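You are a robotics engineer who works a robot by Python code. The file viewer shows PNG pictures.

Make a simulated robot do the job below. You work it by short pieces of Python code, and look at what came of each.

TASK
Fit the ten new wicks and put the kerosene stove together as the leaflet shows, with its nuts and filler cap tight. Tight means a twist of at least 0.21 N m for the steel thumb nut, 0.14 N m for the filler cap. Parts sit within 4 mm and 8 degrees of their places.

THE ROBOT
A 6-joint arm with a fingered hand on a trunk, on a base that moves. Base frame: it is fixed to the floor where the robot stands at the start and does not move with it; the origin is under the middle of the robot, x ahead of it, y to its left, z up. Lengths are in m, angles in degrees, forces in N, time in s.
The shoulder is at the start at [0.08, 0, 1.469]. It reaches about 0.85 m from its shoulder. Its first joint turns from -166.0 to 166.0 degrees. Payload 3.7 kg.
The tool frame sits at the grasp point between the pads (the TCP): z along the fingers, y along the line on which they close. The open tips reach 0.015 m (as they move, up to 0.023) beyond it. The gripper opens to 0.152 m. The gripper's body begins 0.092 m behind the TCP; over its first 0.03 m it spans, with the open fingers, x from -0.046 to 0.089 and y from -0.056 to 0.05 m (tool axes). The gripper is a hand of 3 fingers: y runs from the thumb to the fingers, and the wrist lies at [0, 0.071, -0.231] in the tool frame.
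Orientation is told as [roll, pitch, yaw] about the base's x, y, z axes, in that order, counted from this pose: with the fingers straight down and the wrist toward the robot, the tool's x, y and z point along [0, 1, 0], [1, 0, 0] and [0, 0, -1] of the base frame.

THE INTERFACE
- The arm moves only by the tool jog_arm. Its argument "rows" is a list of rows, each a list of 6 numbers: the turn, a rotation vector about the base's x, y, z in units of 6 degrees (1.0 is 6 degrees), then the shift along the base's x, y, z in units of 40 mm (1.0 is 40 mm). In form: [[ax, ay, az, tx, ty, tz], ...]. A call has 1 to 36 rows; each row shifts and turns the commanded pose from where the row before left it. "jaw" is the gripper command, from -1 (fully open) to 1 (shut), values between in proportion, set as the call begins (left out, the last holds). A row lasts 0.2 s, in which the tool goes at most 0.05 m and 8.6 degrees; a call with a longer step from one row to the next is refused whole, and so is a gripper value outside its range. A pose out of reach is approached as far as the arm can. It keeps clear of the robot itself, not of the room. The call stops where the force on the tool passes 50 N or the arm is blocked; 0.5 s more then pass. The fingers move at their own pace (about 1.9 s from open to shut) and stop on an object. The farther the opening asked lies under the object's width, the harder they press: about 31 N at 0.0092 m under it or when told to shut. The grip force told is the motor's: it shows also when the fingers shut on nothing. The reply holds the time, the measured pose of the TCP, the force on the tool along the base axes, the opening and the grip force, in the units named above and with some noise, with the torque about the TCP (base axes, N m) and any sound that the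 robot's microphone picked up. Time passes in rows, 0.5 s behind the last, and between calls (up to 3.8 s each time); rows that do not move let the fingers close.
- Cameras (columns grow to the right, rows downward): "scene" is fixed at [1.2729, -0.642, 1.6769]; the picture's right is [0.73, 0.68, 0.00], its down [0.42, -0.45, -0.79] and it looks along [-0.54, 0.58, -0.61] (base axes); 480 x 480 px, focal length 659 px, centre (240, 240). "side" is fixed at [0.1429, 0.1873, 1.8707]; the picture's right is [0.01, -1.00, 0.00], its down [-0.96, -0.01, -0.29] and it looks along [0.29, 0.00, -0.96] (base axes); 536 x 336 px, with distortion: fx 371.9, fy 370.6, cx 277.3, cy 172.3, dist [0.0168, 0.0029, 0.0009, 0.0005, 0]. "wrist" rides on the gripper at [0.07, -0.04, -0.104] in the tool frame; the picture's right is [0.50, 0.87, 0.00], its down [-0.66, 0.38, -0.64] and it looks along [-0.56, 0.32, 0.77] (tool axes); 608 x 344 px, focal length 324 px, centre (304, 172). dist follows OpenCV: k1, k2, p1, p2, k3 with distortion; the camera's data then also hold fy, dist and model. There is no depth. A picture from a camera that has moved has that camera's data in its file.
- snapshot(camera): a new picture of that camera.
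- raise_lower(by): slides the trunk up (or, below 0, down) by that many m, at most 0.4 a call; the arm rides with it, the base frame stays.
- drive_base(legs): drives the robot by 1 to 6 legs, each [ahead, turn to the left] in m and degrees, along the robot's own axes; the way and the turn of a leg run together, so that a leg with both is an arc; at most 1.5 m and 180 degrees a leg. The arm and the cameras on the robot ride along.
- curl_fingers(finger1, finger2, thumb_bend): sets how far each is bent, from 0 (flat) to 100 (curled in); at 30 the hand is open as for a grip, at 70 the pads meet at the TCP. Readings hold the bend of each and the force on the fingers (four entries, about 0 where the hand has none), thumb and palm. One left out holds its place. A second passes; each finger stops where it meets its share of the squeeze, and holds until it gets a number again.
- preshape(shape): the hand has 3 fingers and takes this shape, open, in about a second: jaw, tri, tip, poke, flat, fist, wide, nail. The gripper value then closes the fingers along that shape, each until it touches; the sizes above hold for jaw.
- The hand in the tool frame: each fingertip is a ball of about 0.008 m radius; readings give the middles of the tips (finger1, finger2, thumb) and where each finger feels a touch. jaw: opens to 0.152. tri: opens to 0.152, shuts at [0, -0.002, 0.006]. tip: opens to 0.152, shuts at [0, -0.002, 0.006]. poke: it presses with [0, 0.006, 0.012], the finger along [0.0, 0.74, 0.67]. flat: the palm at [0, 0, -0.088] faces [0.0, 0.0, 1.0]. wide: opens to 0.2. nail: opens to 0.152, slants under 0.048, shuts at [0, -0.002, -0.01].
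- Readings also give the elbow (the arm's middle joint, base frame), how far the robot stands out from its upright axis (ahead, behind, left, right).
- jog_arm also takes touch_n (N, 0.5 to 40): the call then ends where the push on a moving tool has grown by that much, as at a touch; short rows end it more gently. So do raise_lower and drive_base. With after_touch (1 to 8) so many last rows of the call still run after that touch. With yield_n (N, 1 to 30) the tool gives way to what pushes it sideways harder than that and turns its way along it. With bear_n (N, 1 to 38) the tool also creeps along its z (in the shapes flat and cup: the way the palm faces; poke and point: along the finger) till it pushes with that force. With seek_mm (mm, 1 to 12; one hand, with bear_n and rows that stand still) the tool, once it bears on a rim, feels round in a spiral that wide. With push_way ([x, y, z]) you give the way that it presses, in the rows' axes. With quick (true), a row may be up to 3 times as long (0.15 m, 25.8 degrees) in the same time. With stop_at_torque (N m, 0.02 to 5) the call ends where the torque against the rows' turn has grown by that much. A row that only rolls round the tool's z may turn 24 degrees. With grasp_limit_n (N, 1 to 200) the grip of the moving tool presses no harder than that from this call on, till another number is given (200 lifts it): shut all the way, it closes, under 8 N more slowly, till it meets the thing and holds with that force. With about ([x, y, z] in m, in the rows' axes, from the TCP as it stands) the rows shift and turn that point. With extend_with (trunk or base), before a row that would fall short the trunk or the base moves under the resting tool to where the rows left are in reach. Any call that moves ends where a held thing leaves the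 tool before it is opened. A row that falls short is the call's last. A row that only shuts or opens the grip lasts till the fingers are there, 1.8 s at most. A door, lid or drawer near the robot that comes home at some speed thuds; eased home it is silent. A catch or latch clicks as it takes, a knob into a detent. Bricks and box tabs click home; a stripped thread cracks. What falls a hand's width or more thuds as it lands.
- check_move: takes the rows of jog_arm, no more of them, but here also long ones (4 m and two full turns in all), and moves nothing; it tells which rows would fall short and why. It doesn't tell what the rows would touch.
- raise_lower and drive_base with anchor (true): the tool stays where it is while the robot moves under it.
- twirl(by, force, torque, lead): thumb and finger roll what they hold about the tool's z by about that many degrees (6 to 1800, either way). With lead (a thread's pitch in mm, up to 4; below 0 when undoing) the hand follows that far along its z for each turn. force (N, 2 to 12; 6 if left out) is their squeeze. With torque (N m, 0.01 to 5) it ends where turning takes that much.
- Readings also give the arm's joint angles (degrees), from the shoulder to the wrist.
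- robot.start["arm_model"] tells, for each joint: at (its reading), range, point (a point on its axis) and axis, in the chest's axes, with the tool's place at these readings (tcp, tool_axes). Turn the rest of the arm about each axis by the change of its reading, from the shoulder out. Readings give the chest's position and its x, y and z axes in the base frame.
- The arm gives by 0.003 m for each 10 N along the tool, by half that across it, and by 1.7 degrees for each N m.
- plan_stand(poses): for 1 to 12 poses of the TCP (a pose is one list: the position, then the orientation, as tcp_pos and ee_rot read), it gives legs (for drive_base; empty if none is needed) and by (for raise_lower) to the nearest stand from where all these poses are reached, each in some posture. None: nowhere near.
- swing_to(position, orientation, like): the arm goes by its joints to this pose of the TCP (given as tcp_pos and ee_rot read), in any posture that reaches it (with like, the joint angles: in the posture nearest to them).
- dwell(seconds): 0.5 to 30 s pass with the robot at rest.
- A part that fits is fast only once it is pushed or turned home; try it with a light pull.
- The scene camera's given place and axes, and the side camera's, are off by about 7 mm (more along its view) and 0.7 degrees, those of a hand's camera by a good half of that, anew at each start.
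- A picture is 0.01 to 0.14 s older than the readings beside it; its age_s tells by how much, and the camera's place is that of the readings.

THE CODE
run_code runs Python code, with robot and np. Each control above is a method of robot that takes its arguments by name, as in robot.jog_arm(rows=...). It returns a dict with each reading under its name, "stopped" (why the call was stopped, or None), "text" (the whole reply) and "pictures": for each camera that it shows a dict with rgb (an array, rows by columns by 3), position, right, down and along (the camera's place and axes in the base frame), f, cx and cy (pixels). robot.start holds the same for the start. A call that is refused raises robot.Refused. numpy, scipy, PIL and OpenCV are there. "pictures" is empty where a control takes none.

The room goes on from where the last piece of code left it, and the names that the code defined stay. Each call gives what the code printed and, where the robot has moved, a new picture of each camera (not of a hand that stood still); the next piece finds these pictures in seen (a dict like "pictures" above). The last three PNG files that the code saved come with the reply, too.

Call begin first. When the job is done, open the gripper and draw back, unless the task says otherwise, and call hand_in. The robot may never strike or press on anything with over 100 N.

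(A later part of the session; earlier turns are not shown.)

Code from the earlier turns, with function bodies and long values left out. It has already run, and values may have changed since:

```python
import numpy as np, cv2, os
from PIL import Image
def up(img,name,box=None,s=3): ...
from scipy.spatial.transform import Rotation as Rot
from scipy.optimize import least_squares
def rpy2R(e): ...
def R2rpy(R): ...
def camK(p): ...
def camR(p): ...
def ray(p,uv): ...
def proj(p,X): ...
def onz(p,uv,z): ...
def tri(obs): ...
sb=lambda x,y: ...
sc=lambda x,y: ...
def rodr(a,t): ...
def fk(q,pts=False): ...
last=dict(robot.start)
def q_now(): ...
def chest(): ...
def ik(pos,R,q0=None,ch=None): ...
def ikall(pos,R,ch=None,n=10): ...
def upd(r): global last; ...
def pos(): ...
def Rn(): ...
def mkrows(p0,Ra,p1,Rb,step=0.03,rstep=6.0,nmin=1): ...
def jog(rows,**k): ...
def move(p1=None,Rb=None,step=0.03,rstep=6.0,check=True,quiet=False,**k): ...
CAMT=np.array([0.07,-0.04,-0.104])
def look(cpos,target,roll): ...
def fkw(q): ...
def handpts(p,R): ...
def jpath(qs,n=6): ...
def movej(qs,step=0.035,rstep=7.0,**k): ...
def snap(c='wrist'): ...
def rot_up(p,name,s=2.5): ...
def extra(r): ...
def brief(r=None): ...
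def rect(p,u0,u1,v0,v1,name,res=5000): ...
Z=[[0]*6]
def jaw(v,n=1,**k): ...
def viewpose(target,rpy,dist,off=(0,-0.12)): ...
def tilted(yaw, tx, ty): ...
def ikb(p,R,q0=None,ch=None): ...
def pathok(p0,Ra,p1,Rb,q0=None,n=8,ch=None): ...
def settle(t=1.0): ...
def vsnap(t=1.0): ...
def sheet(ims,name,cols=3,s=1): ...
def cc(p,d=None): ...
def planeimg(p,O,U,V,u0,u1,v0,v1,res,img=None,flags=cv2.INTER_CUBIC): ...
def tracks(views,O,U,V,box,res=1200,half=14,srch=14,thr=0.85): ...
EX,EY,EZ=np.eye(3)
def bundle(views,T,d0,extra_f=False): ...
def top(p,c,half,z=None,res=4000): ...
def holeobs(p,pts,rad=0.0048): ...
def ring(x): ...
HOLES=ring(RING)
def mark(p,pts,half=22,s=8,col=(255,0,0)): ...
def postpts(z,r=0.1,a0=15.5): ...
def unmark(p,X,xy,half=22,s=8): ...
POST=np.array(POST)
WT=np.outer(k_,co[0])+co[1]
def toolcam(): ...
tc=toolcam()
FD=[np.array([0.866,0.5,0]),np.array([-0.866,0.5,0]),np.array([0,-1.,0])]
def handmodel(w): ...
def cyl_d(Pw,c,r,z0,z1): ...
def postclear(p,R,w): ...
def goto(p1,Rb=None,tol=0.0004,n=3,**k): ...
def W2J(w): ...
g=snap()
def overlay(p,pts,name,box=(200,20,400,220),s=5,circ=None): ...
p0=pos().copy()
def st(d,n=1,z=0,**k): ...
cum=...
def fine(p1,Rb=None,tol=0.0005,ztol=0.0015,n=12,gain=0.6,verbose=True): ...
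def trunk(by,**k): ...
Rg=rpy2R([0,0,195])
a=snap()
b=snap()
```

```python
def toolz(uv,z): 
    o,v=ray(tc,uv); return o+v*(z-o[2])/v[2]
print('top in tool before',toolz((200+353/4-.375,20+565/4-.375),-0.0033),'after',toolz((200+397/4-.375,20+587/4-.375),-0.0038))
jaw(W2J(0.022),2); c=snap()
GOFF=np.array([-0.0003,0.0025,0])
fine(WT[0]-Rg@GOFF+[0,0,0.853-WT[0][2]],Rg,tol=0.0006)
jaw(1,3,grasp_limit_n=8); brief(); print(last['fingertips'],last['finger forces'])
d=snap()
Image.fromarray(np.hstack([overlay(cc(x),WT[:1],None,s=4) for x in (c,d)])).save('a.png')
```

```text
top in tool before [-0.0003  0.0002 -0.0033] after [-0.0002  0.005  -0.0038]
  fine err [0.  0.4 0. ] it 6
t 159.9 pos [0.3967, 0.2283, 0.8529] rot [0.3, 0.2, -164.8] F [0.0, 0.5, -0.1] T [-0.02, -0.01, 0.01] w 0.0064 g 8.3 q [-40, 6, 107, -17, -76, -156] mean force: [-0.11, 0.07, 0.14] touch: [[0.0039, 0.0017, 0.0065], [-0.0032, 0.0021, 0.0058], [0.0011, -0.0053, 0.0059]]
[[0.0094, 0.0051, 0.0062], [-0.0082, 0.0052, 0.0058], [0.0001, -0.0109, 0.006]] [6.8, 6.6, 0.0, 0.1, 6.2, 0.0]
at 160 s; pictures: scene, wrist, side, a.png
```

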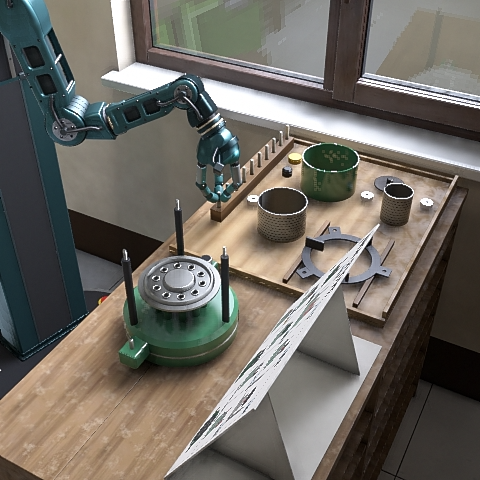

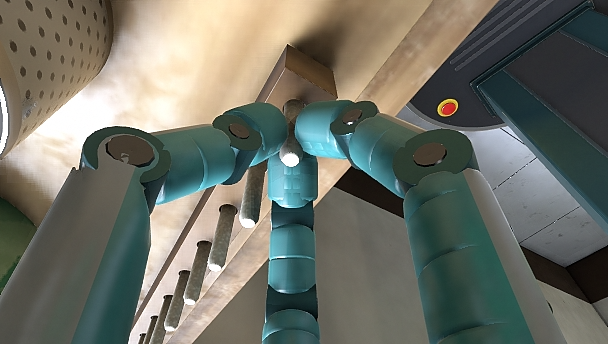

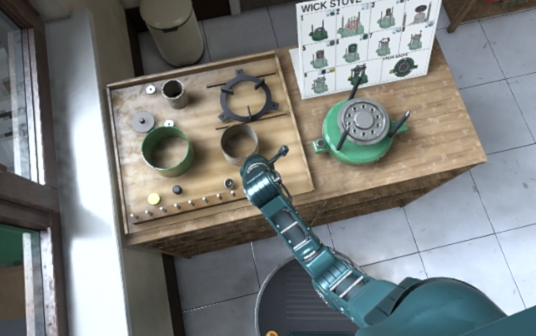

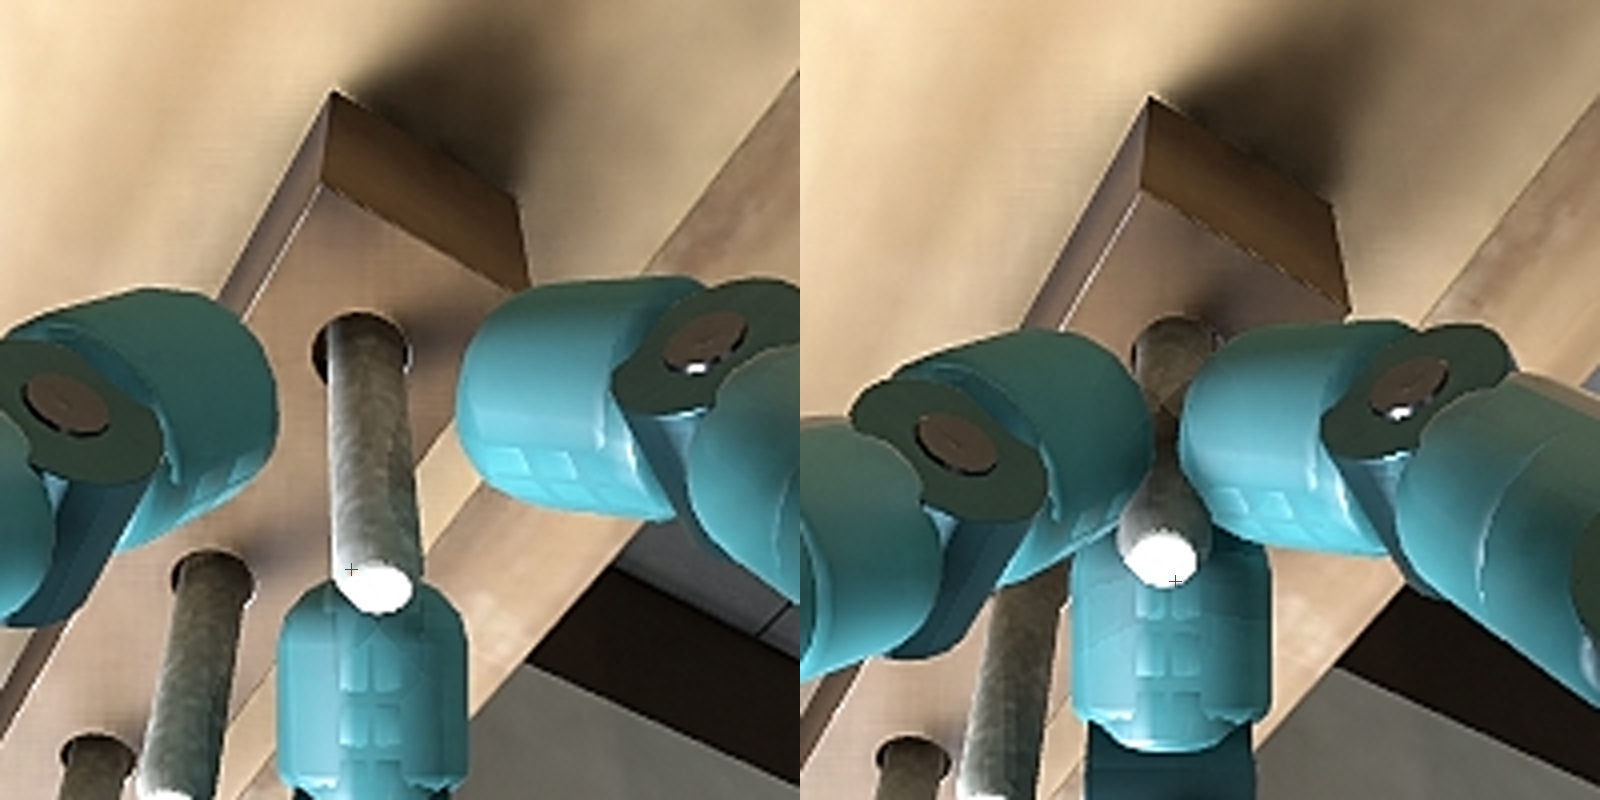

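```python
trunk(0.045); brief(); a=vsnap(0.5)
move(pos()+[0,0,0.08]); b=vsnap(0.5); print(last['fingertips'],last['finger forces'])
Image.fromarray(np.hstack([overlay(cc(x),[],None,box=(230,50,360,180),s=6) for x in (a,b)])).save('a.png')
```

```text
t 161.0 pos [0.3967, 0.2284, 0.8962] rot [0.3, 0.2, -164.8] F [-0.2, 0.0, -0.6] T [-0.01, -0.01, 0.03] w 0.0064 g 7.8 q [-40, 6, 107, -17, -77, -157] touch: [[0.0038, 0.0021, 0.006], [-0.0034, 0.0009, 0.0064], [0.001, -0.0047, 0.0049]]
t 162.6 pos [0.3969, 0.2278, 0.9775] rot [0.2, 0.2, -164.8] F [0.0, -0.7, -0.6] T [0.01, -0.01, 0.01] w 0.0063 g 7.5 q [-40, 12, 119, -16, -93, -161] touch: [[0.0038, 0.0018, 0.0061], [-0.0027, 0.0023, 0.006], [0.0011, -0.0051, 0.0049]]
[[0.0094, 0.0051, 0.0062], [-0.0082, 0.0052, 0.0058], [0.0004, -0.011, 0.0053]] [7.0, 6.3, 0.1, 0.0, 6.5, 0.1]
at 163 s; pictures: scene, wrist, side, a.png
```

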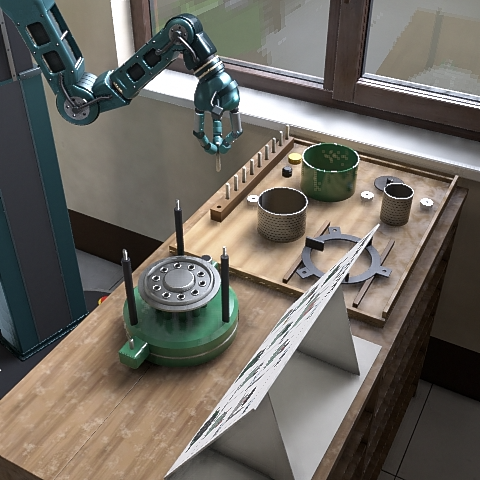

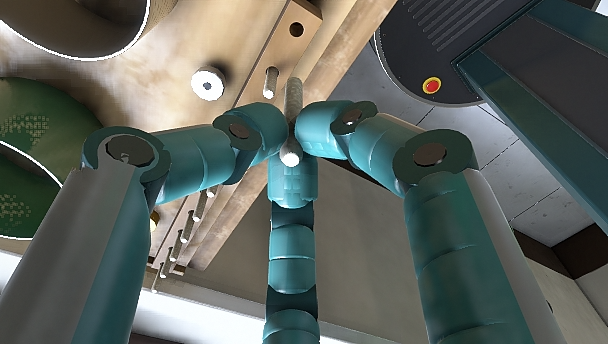

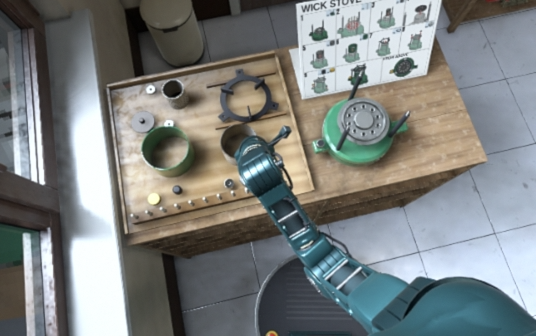

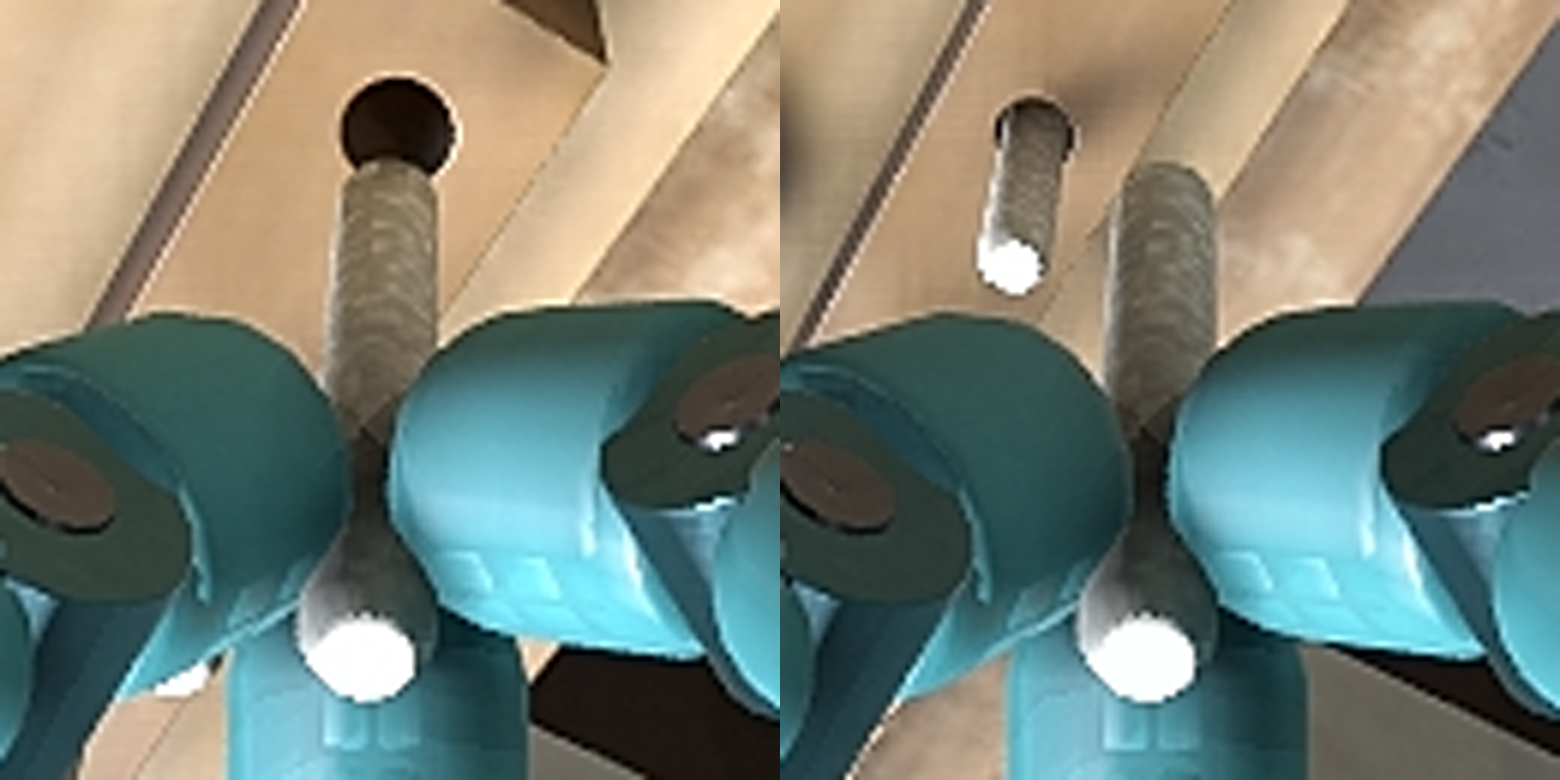

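```python
def avgsnap(c,n=5):
    ps=[snap(c) for i in range(n)]; p=ps[0]; p['rgb']=np.mean([x['rgb'] for x in ps],0).astype(np.uint8); return p
sc1=avgsnap('scene')
SCP=[POST[0],POST[1],POST[2],HOLES[0],HOLES[3],HOLES[5],HOLES[8],WT[1],WT[5],WT[9],pos()+Rn()@[0,0,0.067]]
ims=[]
for X_ in SCP: ims+=mark(sc1,[X_],12,12)
sheet(ims,'a.png',6)
FR=[a,b]
trunk(1.42-last['chest position'][2]) if last['chest position'][2]<1.41 else None
move([0.43,0.17,1.03],rpy2R([0,0,175])); FR.append(vsnap(0.5))
move([0.50,0.08,1.09],rpy2R([0,0,155])); FR.append(vsnap(0.5))
```

```text
t 165.5 pos [0.4293, 0.1702, 1.0286] rot [0.1, -0.1, 175.1] F [0.2, -0.2, 0.0] T [0.01, 0.01, 0.01] w 0.0062 g 8.0 q [-32, 15, 120, -23, -100, -154] touch: [[0.0047, 0.0023, 0.0059], [-0.003, 0.0027, 0.0057], [0.0018, -0.005, 0.005]]
t 167.6 pos [0.5002, 0.079, 1.0918] rot [-0.3, -0.1, 154.8] F [-0.3, 0.3, 0.4] T [0.03, -0.01, 0.0] w 0.0068 g 7.8 q [-17, 27, 116, -27, -109, -154] touch: [[0.0045, 0.0018, 0.0049], [-0.0027, 0.0027, 0.0065], [0.001, -0.0058, 0.0047]]
at 168 s; pictures: scene, wrist, side, a.png
```

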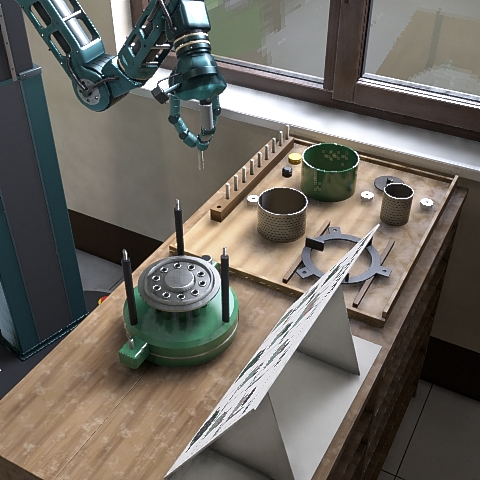

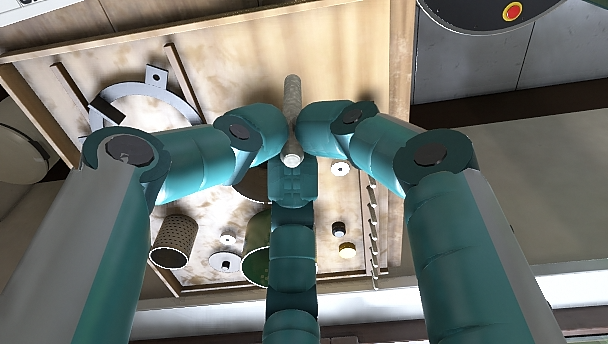

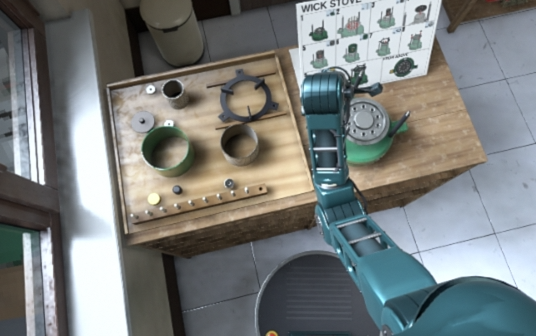

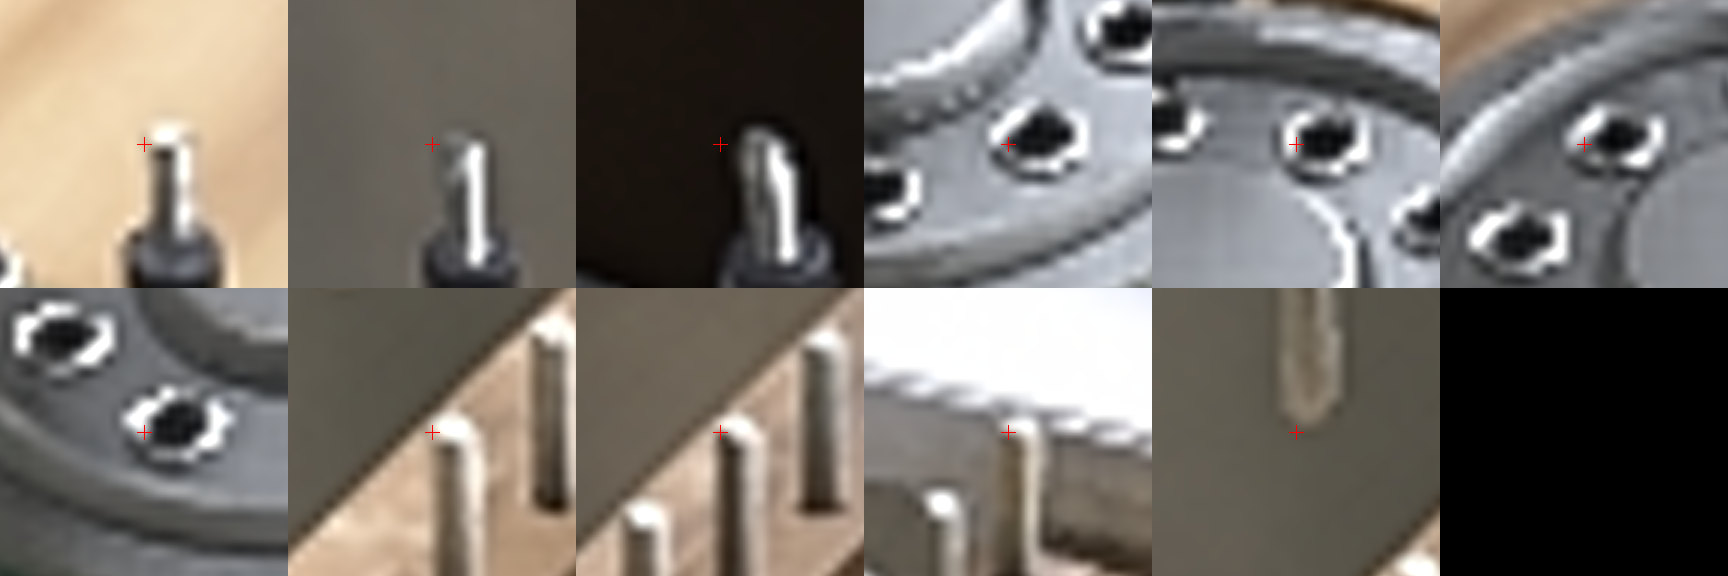

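```python
cl2=[(170,134),(463,143),(760,137),(1039,135),(1325,138),(1615,135),(178,425),(453,428),(736,429),(1022,425)]
uvs=np.array([unmark(sc1,X_,xy,12,12) for X_,xy in zip(SCP,cl2)])
r=least_squares(lambda d:np.r_[(proj(cc(sc1,d),SCP[:10])-uvs).ravel()/0.3,d[:3]/0.007,d[3:]/0.012],np.zeros(6),x_scale=0.01);DSC=r.x;print(DSC,r.fun[:20].std()*0.3)
def scn(n=5): return cc(avgsnap('scene',n),DSC)
s1=cc(sc1,DSC)
uvb=unmark(sc1,SCP[10],(1308,414),12,12)
print(tri([(s1,uvb),(cc(b),(293.7,81.5))]), b['tcp'])
Ri=rpy2R([0,0,136])
move(HOLES[5]+[0,0,0.195],Ri)
move(HOLES[5]+[0,0,0.067+0.02],Ri,step=0.02)
fine(HOLES[5]+[0,0,0.067+0.02],Ri,tol=0.001)
h=vsnap(0.5); s2=scn()
Image.fromarray(np.hstack([overlay(cc(h),[],None,box=(230,40,360,180),s=6,circ=[(x,0.005) for x in HOLES]),overlay(s2,[pos()+Rn()@[0,0,0.067]],None,box=(130,235,195,305),s=12)])).save('a.png')
```

```text
[-0.0027 -0.     -0.007  -0.001  -0.001   0.0029] 0.14459078972098466
(array([0.3957, 0.2272, 0.9129]), [0.0002, 0.0002]) [0.397  0.2279 0.9772]
t 169.8 pos [0.5386, -0.0629, 1.0868] rot [0.1, -0.1, 136.1] F [1.4, 0.2, -0.4] T [-0.01, 0.0, 0.0] w 0.0065 g 8.3 q [2, 31, 107, -26, -104, -152] touch: [[0.0039, 0.0026, 0.0056], [-0.0029, 0.0023, 0.006], [0.0008, -0.0047, 0.0057]]
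t 171.5 pos [0.5385, -0.0641, 0.979] rot [-0.2, -0.3, 135.7] F [0.7, -0.8, -0.1] T [-0.01, -0.01, 0.0] w 0.0065 g 8.1 q [2, 22, 96, -25, -86, -143] touch: [[0.0052, 0.0021, 0.0061], [-0.0032, 0.0026, 0.0052], [0.0014, -0.0052, 0.0052]]
  fine err [-0.1 -0.7 -0.6] it 0
at 172 s; pictures: scene, wrist, side, a.png
```

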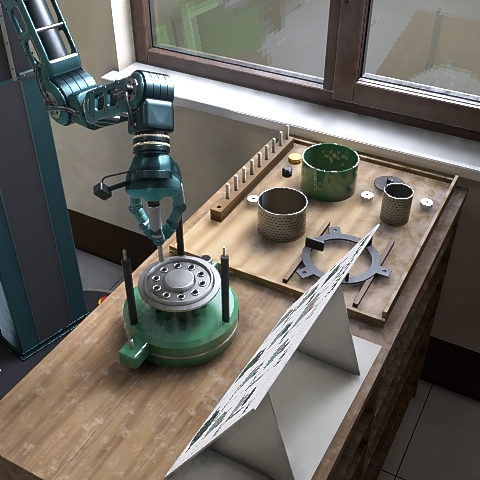

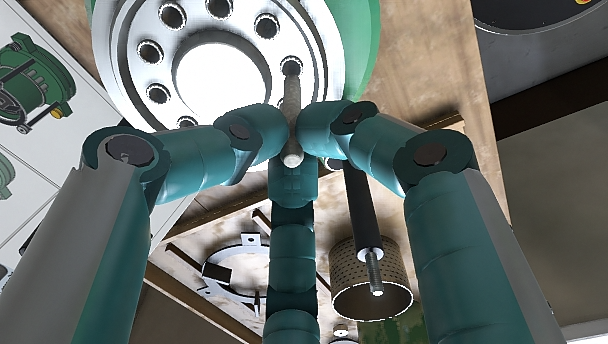

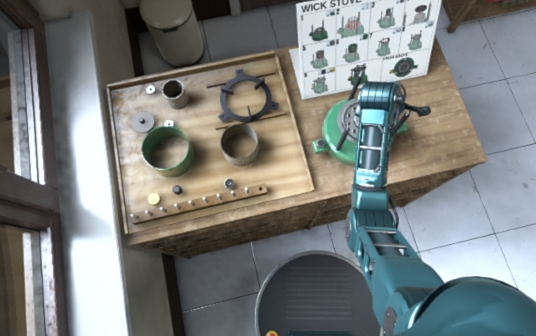

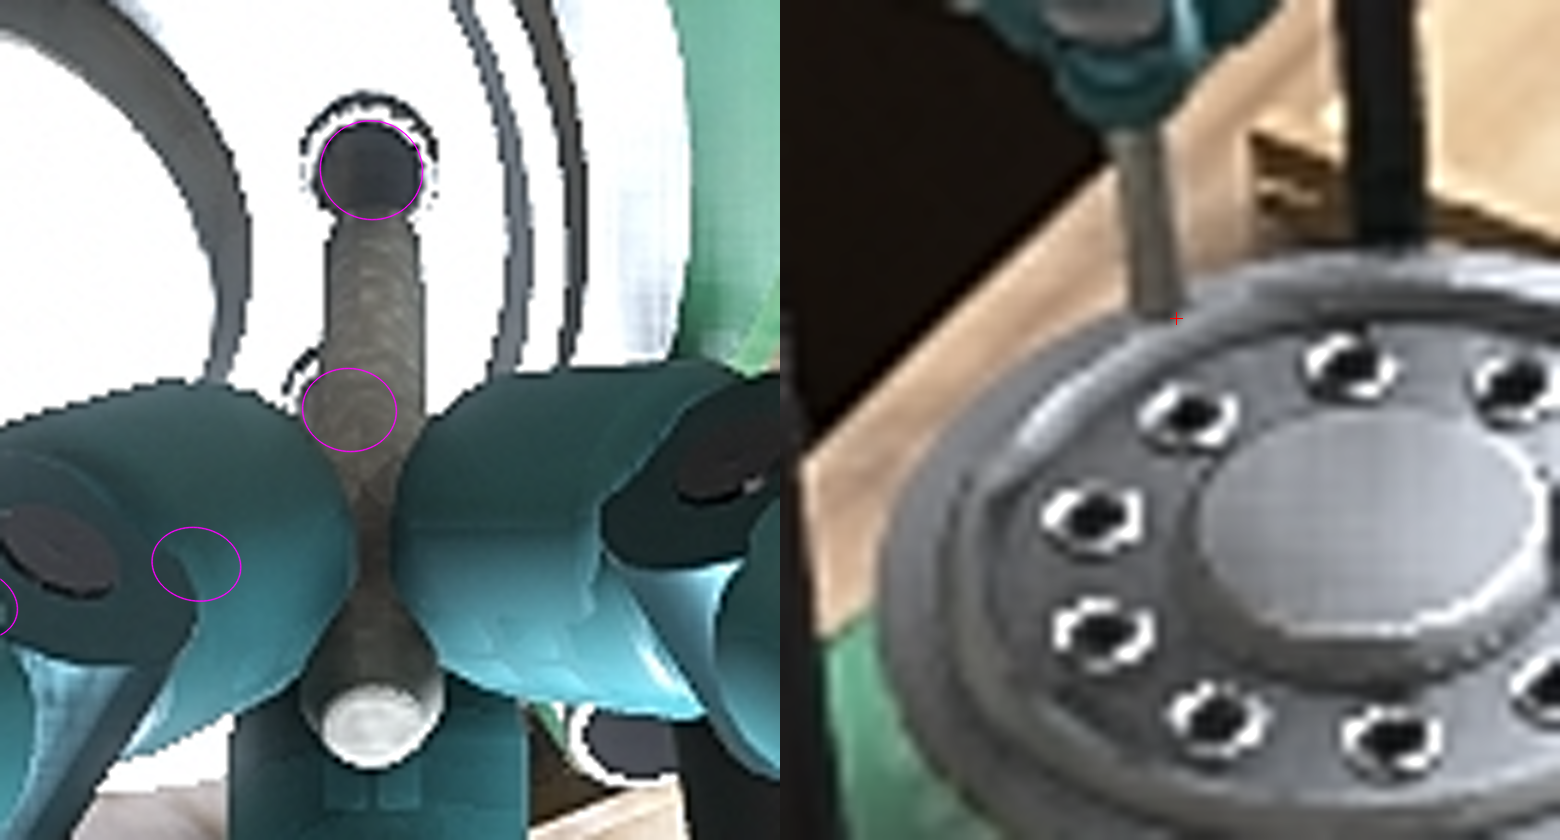

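```python
from scipy.ndimage import map_coordinates, gaussian_filter
WR=0.0043
def wickhull(B,Tp,cam=None):
    cam=tc if cam is None else cam
    ax=(Tp-B)/np.linalg.norm(Tp-B);e1=np.cross(ax,[1,0,0.]);e1/=np.linalg.norm(e1);e2=np.cross(ax,e1);a=np.linspace(0,2*np.pi,48,endpoint=False)
    C=np.outer(np.cos(a),e1)+np.outer(np.sin(a),e2)
    Pn=np.vstack([B+C*0.0028,B+ax*0.003+C*WR,B+ax*0.035+C*WR])
    c=(Pn-cam['position'])@camR(cam);uv=c[:,:2]/c[:,2:]*cam['f']+[cam['cx'],cam['cy']]
    return cv2.convexHull(uv.astype(np.float32))[:,0]
def outline(B,Tp,vmax=99):
    H=wickhull(B,Tp);H=np.vstack([H,H[:1]]);d=np.r_[0,np.cumsum(np.linalg.norm(np.diff(H,axis=0),axis=1))];s=np.arange(0,d[-1],0.7)
    Pn=np.c_[np.interp(s,d,H[:,0]),np.interp(s,d,H[:,1])];t=np.roll(Pn,-1,0)-np.roll(Pn,1,0);n=np.c_[t[:,1],-t[:,0]];n/=np.linalg.norm(n,axis=1)[:,None]
    m=Pn[:,1]<min(vmax,Pn[:,1].min()+20); return Pn[m],n[m]
def fitwick(frames,zb,Tp,rng_=0.008):
    Gs=[]
    for f in frames:
        im=np.sqrt(f['rgb'][30:130,250:340].astype(float))
        Gs.append([(gaussian_filter(im[...,c],0.7,order=(0,1)),gaussian_filter(im[...,c],0.7,order=(1,0))) for c in range(3)])
    def score(x,y):
        Pn,n=outline(np.array([x,y,zb]),Tp);co=[Pn[:,1]-30,Pn[:,0]-250];w=np.where(np.abs(n[:,1])>0.5,1.6,1.0);s=0
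        for G in Gs:
            g=np.sqrt(sum((map_coordinates(gx,co,order=1)*n[:,0]+map_coordinates(gy,co,order=1)*n[:,1])**2 for gx,gy in G)); s+=(np.sqrt(g)*w).sum()/w.sum()
        return s
    best=max((score(x,y),x,y) for x in np.arange(-rng_,rng_,0.0006) for y in np.arange(-rng_,rng_,0.0006))
    best=max((score(best[1]+x,best[2]+y),best[1]+x,best[2]+y) for x in np.arange(-6e-4,7e-4,1e-4) for y in np.arange(-6e-4,7e-4,1e-4))
    return np.array([best[1],best[2],zb])
def showwick(f,B,Tp,box=(260,45,325,120),s=9,**k):
    im=overlay(cc(f),[],None,box=box,s=s,**k);Pn,_=outline(B,Tp)
    for p_ in Pn[::2]: cv2.circle(im,tuple(np.round((p_-box[:2]+.5)*s-.5).astype(int).tolist()),1,(0,255,0),-1)
    return im
Tp=np.array([0,0.001,-0.003])
ims=[]
for f in (FR[2],FR[3],h):
    B=fitwick([f],0.0645,Tp);print(B);ims.append(showwick(f,B,Tp))
Image.fromarray(np.hstack(ims)).save('a.png')
for zb in (0.061,0.063,0.065,0.067):
    B=fitwick([FR[3],h],zb,Tp); Xb=h['tcp']+h['R']@B; print(zb,B,(proj(s2,Xb)[0]-[130,235]+.5)*12-.5+[780,0])
```

```text
[ 0.0014 -0.      0.0645]
[ 0.0019 -0.0007  0.0645]
[ 0.0017 -0.0009  0.0645]
0.061 [ 0.0033 -0.0015  0.061 ] [1150.477   294.5797]
0.063 [ 0.0024 -0.0011  0.063 ] [1157.6172  302.8044]
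0.065 [ 0.0016 -0.0007  0.065 ] [1164.0795  311.033 ]
0.067 [ 0.0007 -0.0003  0.067 ] [1171.1832  319.2147]
at 172 s; pictures: a.png
```

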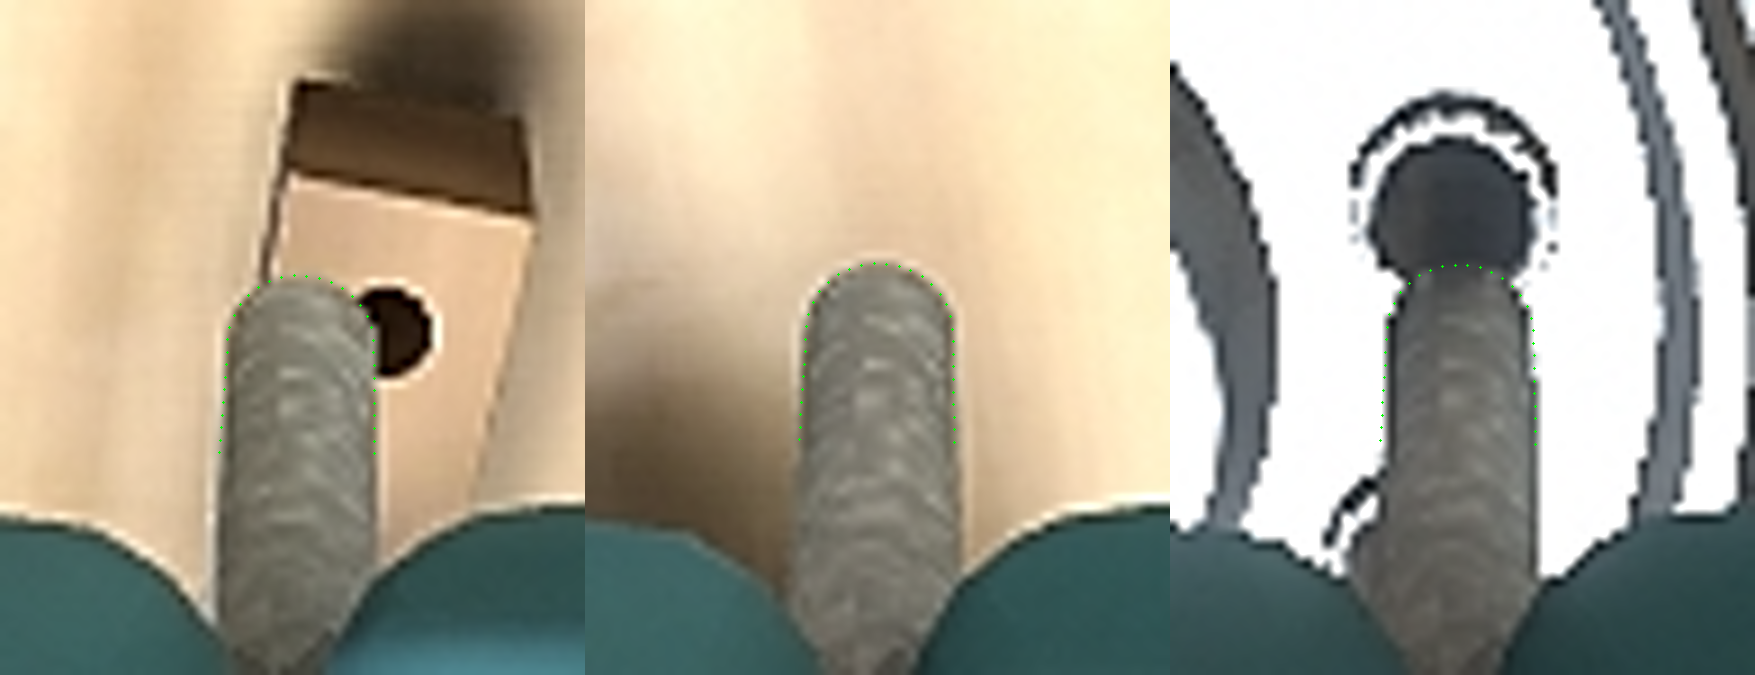

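```python
ZB=0.064; WR=0.0042
def ringoff(f,ks):
    p=cc(f); ks=[k for k in ks if 5<proj(p,HOLES[k])[0][1]<92 and not(275<proj(p,HOLES[k])[0][0]<312 and proj(p,HOLES[k])[0][1]>62)]
    o=holeobs(p,HOLES[ks]); d=np.array([onz(p,o[i],HOLES[0][2])-HOLES[ks[i]] for i in o])
    return (np.median(d,0) if len(d) else np.zeros(3)),len(d)
print(ringoff(h,range(10)))
B=fitwick([h],ZB,Tp); off,_=ringoff(h,range(10))
tgt=HOLES[5]+off-Rn()@B+[0,0,0.02]
fine(tgt,None,tol=0.0004,ztol=0.003)
trunk(-(pos()[2]-ZB-HOLES[5][2]-0.004)); h2=vsnap(0.5); brief()
B2=fitwick([h2],ZB,Tp); print(B,B2,(pos()+Rn()@B2-HOLES[5]-ringoff(h2,range(10))[0])*1000)
trunk(-0.015,touch_n=2); brief(); h3=vsnap(0.5)
Image.fromarray(np.hstack([showwick(h2,B2,Tp),showwick(h3,B2,Tp)])).save('a.png')
```

```text
(array([-0.0009,  0.0007,  0.    ]), 3)
  fine err [-0.3  0.2 -0.3] it 1
t 174.3 pos [0.5395, -0.0602, 0.9601] rot [-0.3, -0.2, 135.7] F [0.1, -0.9, -0.8] T [0.0, 0.01, -0.03] w 0.0066 g 7.8 q [2, 22, 95, -26, -86, -143] mean force: [-0.38, -0.02, -0.43] touch: [[0.0045, 0.0008, 0.0057], [-0.0038, 0.0022, 0.0062], [0.0005, -0.0053, 0.0054]]
[ 0.002 -0.001  0.064] [ 0.0065 -0.0055  0.064 ] [ 1.1811 -6.1706  3.4542]
t 176.1 pos [0.5382, -0.0608, 0.9463] rot [-0.3, -0.2, 135.7] F [0.3, 0.7, -0.6] T [-0.01, 0.01, 0.0] w 0.0066 g 7.5 q [2, 22, 96, -26, -86, -143] touch: [[0.0054, 0.0021, 0.0059], [-0.0028, 0.0023, 0.0053], [0.0015, -0.005, 0.005]]
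at 177 s; pictures: scene, wrist, side, a.png
```

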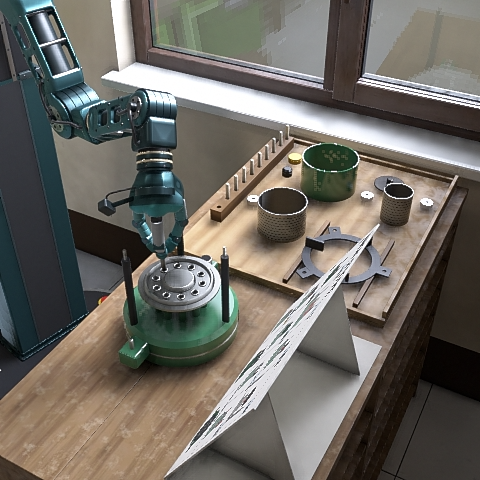

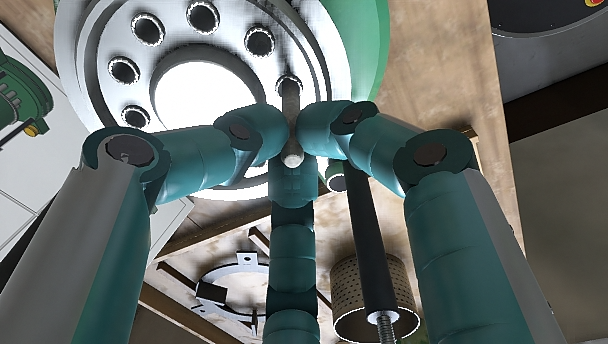

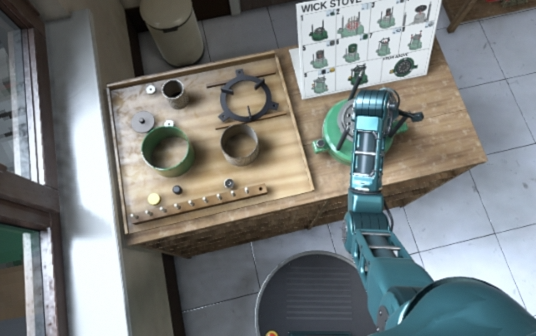

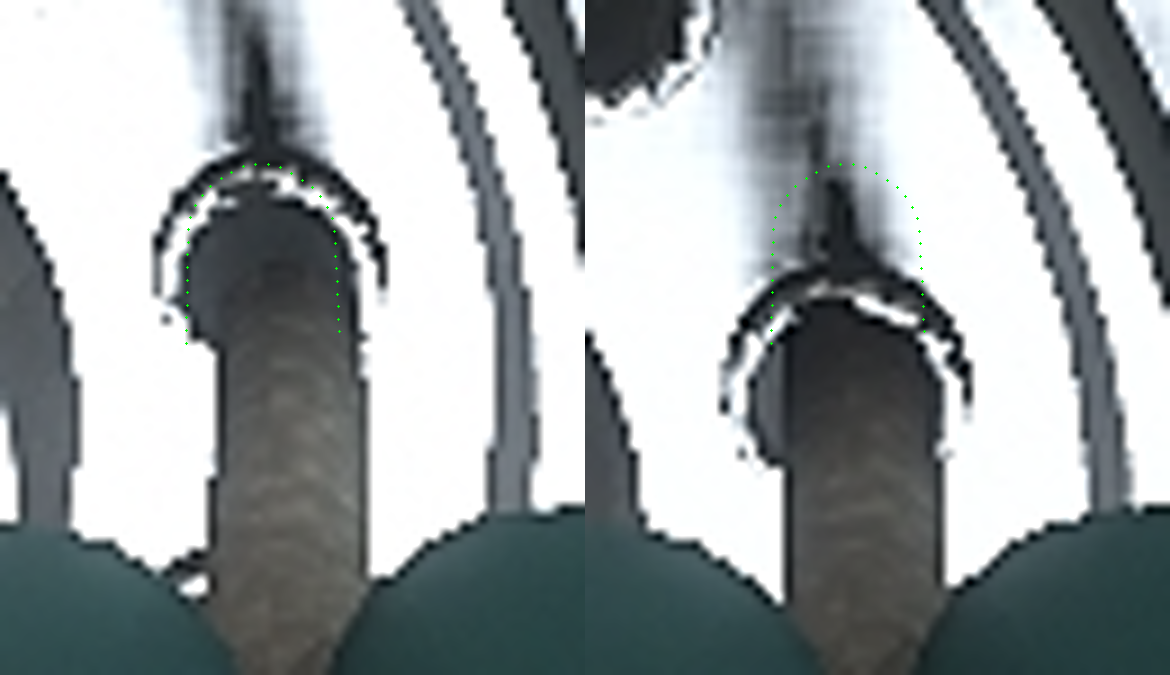

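```python
trunk(0.921-pos()[2],touch_n=3); brief(); a=vsnap(0.5)
jaw(W2J(0.02),2); brief(); b=vsnap(0.5)
trunk(0.04); c=vsnap(0.5); s2=scn()
Image.fromarray(np.hstack([overlay(cc(x),[],None,box=(230,40,360,180),s=4) for x in (a,b,c)])).save('a.png')
overlay(s2,[],'b.png',box=(130,235,230,315),s=10);
```

```text
t 179.3 pos [0.5389, -0.0615, 0.9213] rot [-0.3, -0.2, 135.7] F [1.0, -0.8, 1.0] T [-0.01, -0.03, 0.04] w 0.0065 g 8.4 q [2, 22, 96, -26, -86, -143] touch: [[0.0036, 0.0021, 0.0064], [-0.0027, 0.0019, 0.0062], [0.0009, -0.0053, 0.0051]] stopped: the force on the tool changed by as much as was asked; the commanded pose is now the measured one
t 181.1 pos [0.5386, -0.0615, 0.921] rot [-0.3, -0.2, 135.7] F [0.2, -0.7, -0.7] T [0.0, 0.0, 0.01] w 0.0199 g 0.1 q [2, 22, 96, -26, -86, -143] mean force: [0.35, 0.06, 0.29]
at 183 s; pictures: scene, wrist, side, a.png, b.png
```

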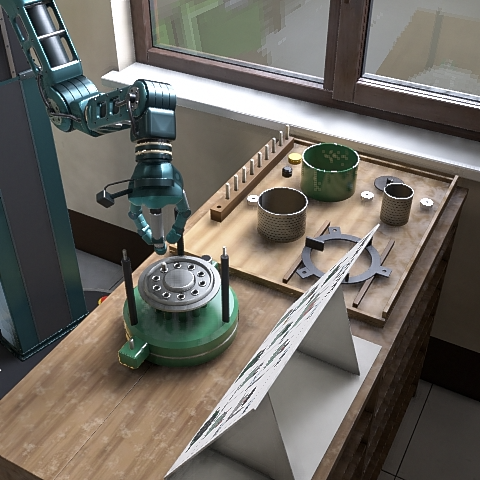

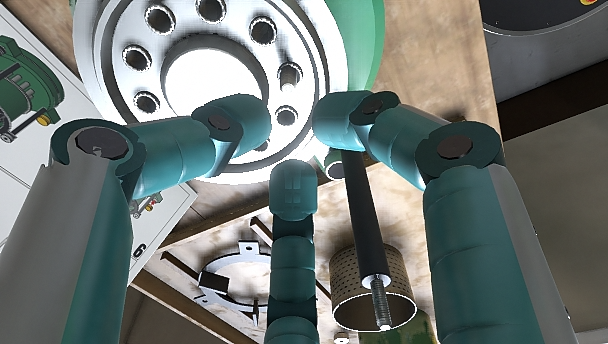

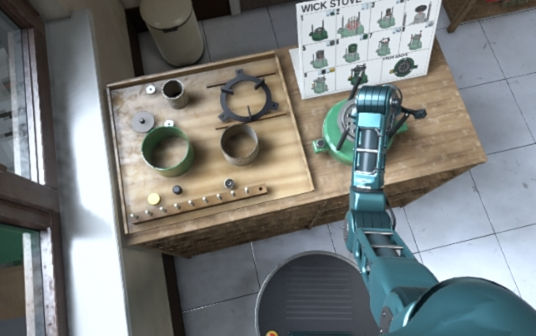

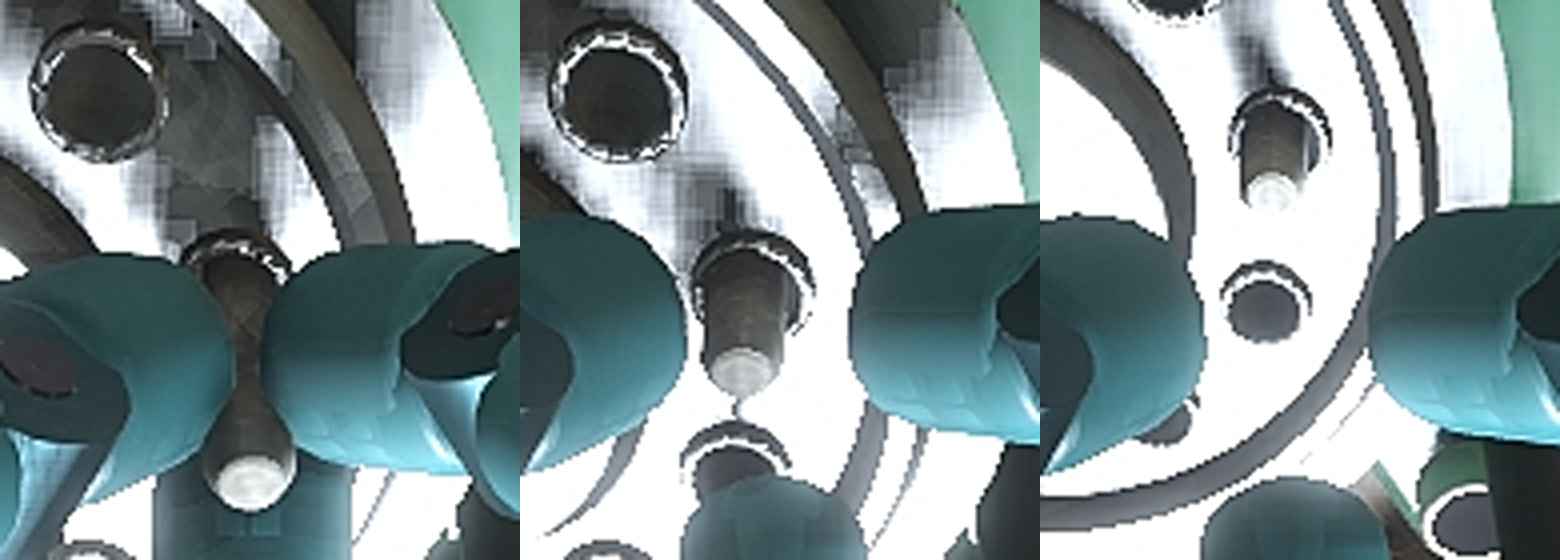

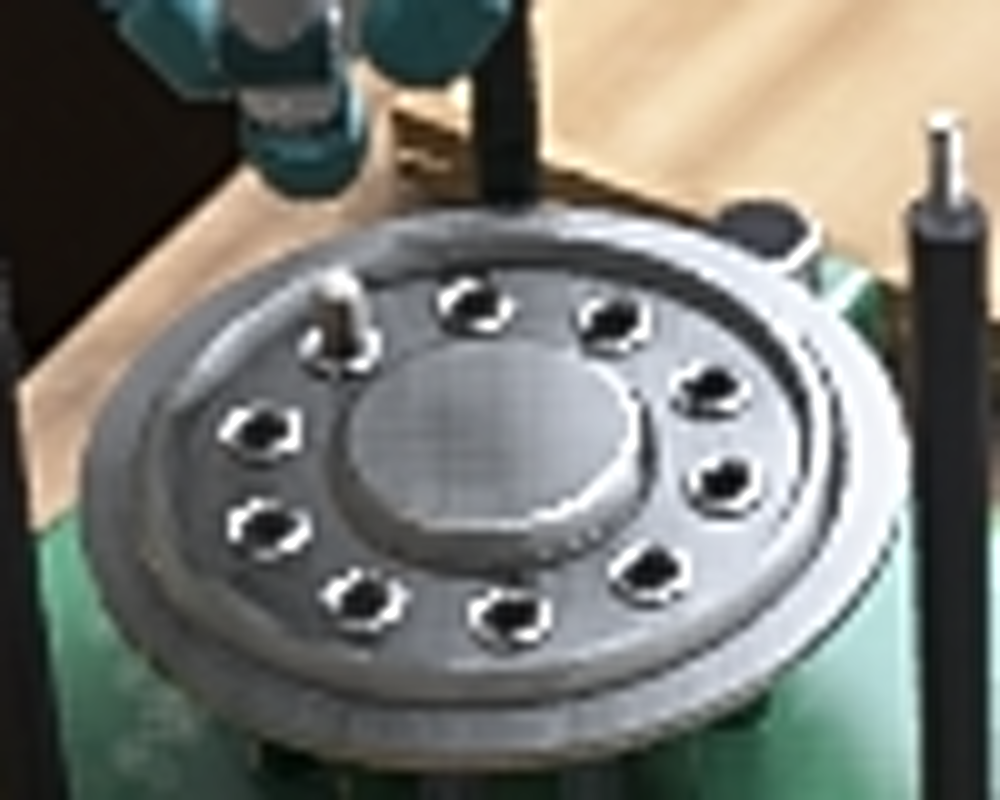

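```python
X_,e=tri([(s2,(130+340/10-.45,235+283/10-.45)),(cc(c),(230+(1276-1040)/4-.375,40+192/4-.375)),(cc(b),(230+(742-520)/4-.375,40+373/4-.375))]);print(X_,e,HOLES[5])
jaw(1,2,grasp_limit_n=8)
fine([X_[0],X_[1],pos()[2]],tol=0.0008,ztol=0.003)
trunk(0.928-pos()[2]); brief()
for i in range(7):
    trunk(-0.002); settle(0.8); print(pos(),last['mean force'],last['finger forces'])
    if last['mean force'][2]>5: break
trunk(0.03); jaw(W2J(0.024),2); c2=vsnap(0.5); s3=scn()
Image.fromarray(np.hstack([overlay(x,[X_],None,box=(140,245,200,295),s=12) for x in (s2,s3)])).save('a.png')
```

```text
[ 0.5389 -0.0629  0.907 ] [0.0005, 0.0002, 0.0005] [ 0.5386 -0.0634  0.8926]
  fine err [-0.3 -0.5  0.6] it 4
t 188.0 pos [0.5389, -0.0638, 0.9293] rot [-0.3, -0.2, 135.7] F [0.7, 0.1, 0.1] T [-0.02, -0.03, -0.03] w 0.0002 g 8.2 q [2, 22, 95, -25, -86, -143]
[ 0.5389 -0.0625  0.9258] [0.12, -0.31, -0.27] [0.0, 0.1, 0.0, 0.0, 0.1, 0.0]
[ 0.5382 -0.0629  0.9241] [0.19, 0.25, 0.07] [0.1, 0.1, 0.0, 0.0, 0.0, 0.0]
[ 0.5398 -0.0631  0.9219] [-0.08, 0.26, 3.01] [0.0, 0.0, 0.1, 0.1, 0.0, 0.0]
[ 0.5392 -0.064   0.923 ] [-0.63, 0.46, 6.23] [0.0, 0.0, 0.0, 0.0, 0.1, 0.1]
at 197 s; pictures: scene, wrist, side, a.png
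```

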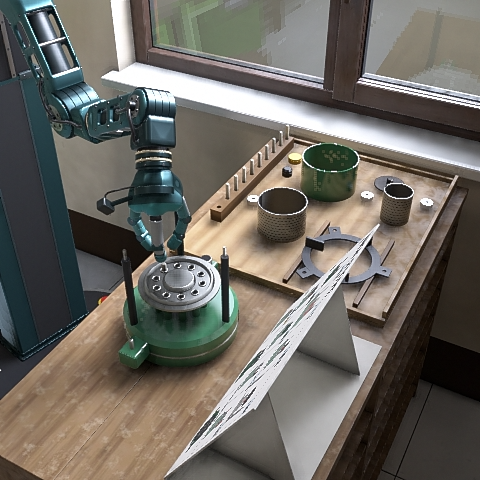

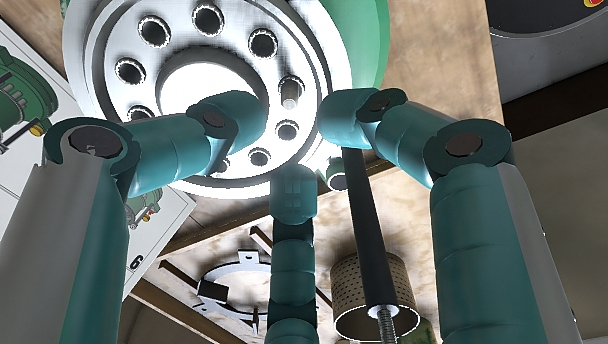

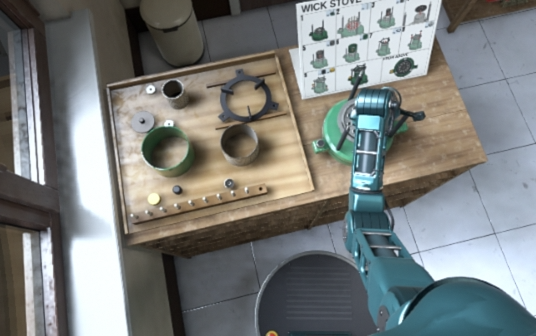

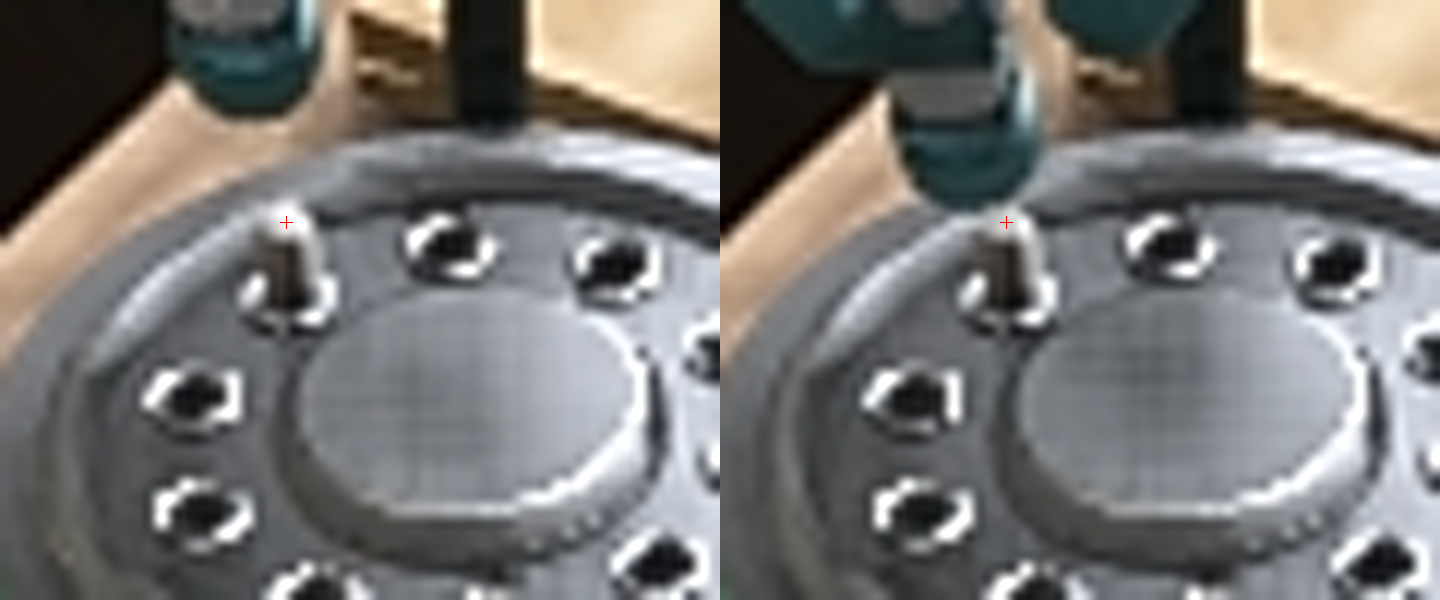

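```python
def ft(n=6):
    F=[];T=[]
    for i in range(n): settle(0.5);F.append(last['mean force']);T.append(last['torque'])
    return np.mean(F,0),np.mean(T,0)
trunk(0.929-pos()[2]); F0,T0=ft(); print(pos(),F0,T0)
for i in range(6):
    trunk(-0.002); F,T=ft(3); print(pos(),F,T,last['finger forces'],last.get('touch'))
    if F[2]>3: break
F,T=ft(); print('r',np.cross(F-F0,T-T0)/np.dot(F-F0,F-F0)); print('posts rel',POST-pos(), 'cam',Rn()@CAMT)
s3=scn(); overlay(s3,[POST[1],POST[2]],'a.png',box=(80,170,240,310),s=7); c3=snap(); up(c3['rgb'],'b.png',None,2)
trunk(0.03);
```

```text
[ 0.5385 -0.0629  0.9276] [-0.1183  0.1567  0.0933] [ 0.0083 -0.015   0.    ]
[ 0.5393 -0.0617  0.9259] [ 0.1533  0.0033 -0.05  ] [-0.01    0.01   -0.0133] [0.0, 0.0, 0.0, 0.1, 0.0, 0.0] None
[ 0.5381 -0.0641  0.9235] [0.21   0.1667 0.0133] [0.0267 0.0033 0.    ] [0.0, 0.0, 0.0, 0.0, 0.0, 0.0] None
[ 0.5388 -0.0625  0.9226] [-0.1533  0.4433 -0.1067] [ 0.0233 -0.0033  0.0167] [0.1, 0.1, 0.1, 0.1, 0.0, 0.0] None
[ 0.5388 -0.0632  0.9197] [0.1433 0.1867 0.0567] [ 0.0033 -0.0167  0.0133] [0.1, 0.1, 0.1, 0.1, 0.0, 0.0] None
[ 0.5393 -0.0624  0.9181] [-0.01   -0.0333 -0.0433] [0.01   0.0067 0.0133] [0.1, 0.0, 0.1, 0.1, 0.1, 0.0] None
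[ 0.5376 -0.0634  0.9157] [-0.2633  0.0967  0.0467] [ 0.   -0.01 -0.01] [0.1, 0.0, 0.0, 0.0, 0.0, 0.0] None
r [ 0.0195 -0.0133  0.0433]
posts rel [[ 0.1361  0.0238  0.0883]
 [-0.0237  0.0652  0.0886]
 [ 0.0198 -0.0941  0.0891]] cam [-0.0201 -0.0786  0.1036]
at 218 s; pictures: scene, wrist, side, a.png, b.png
```

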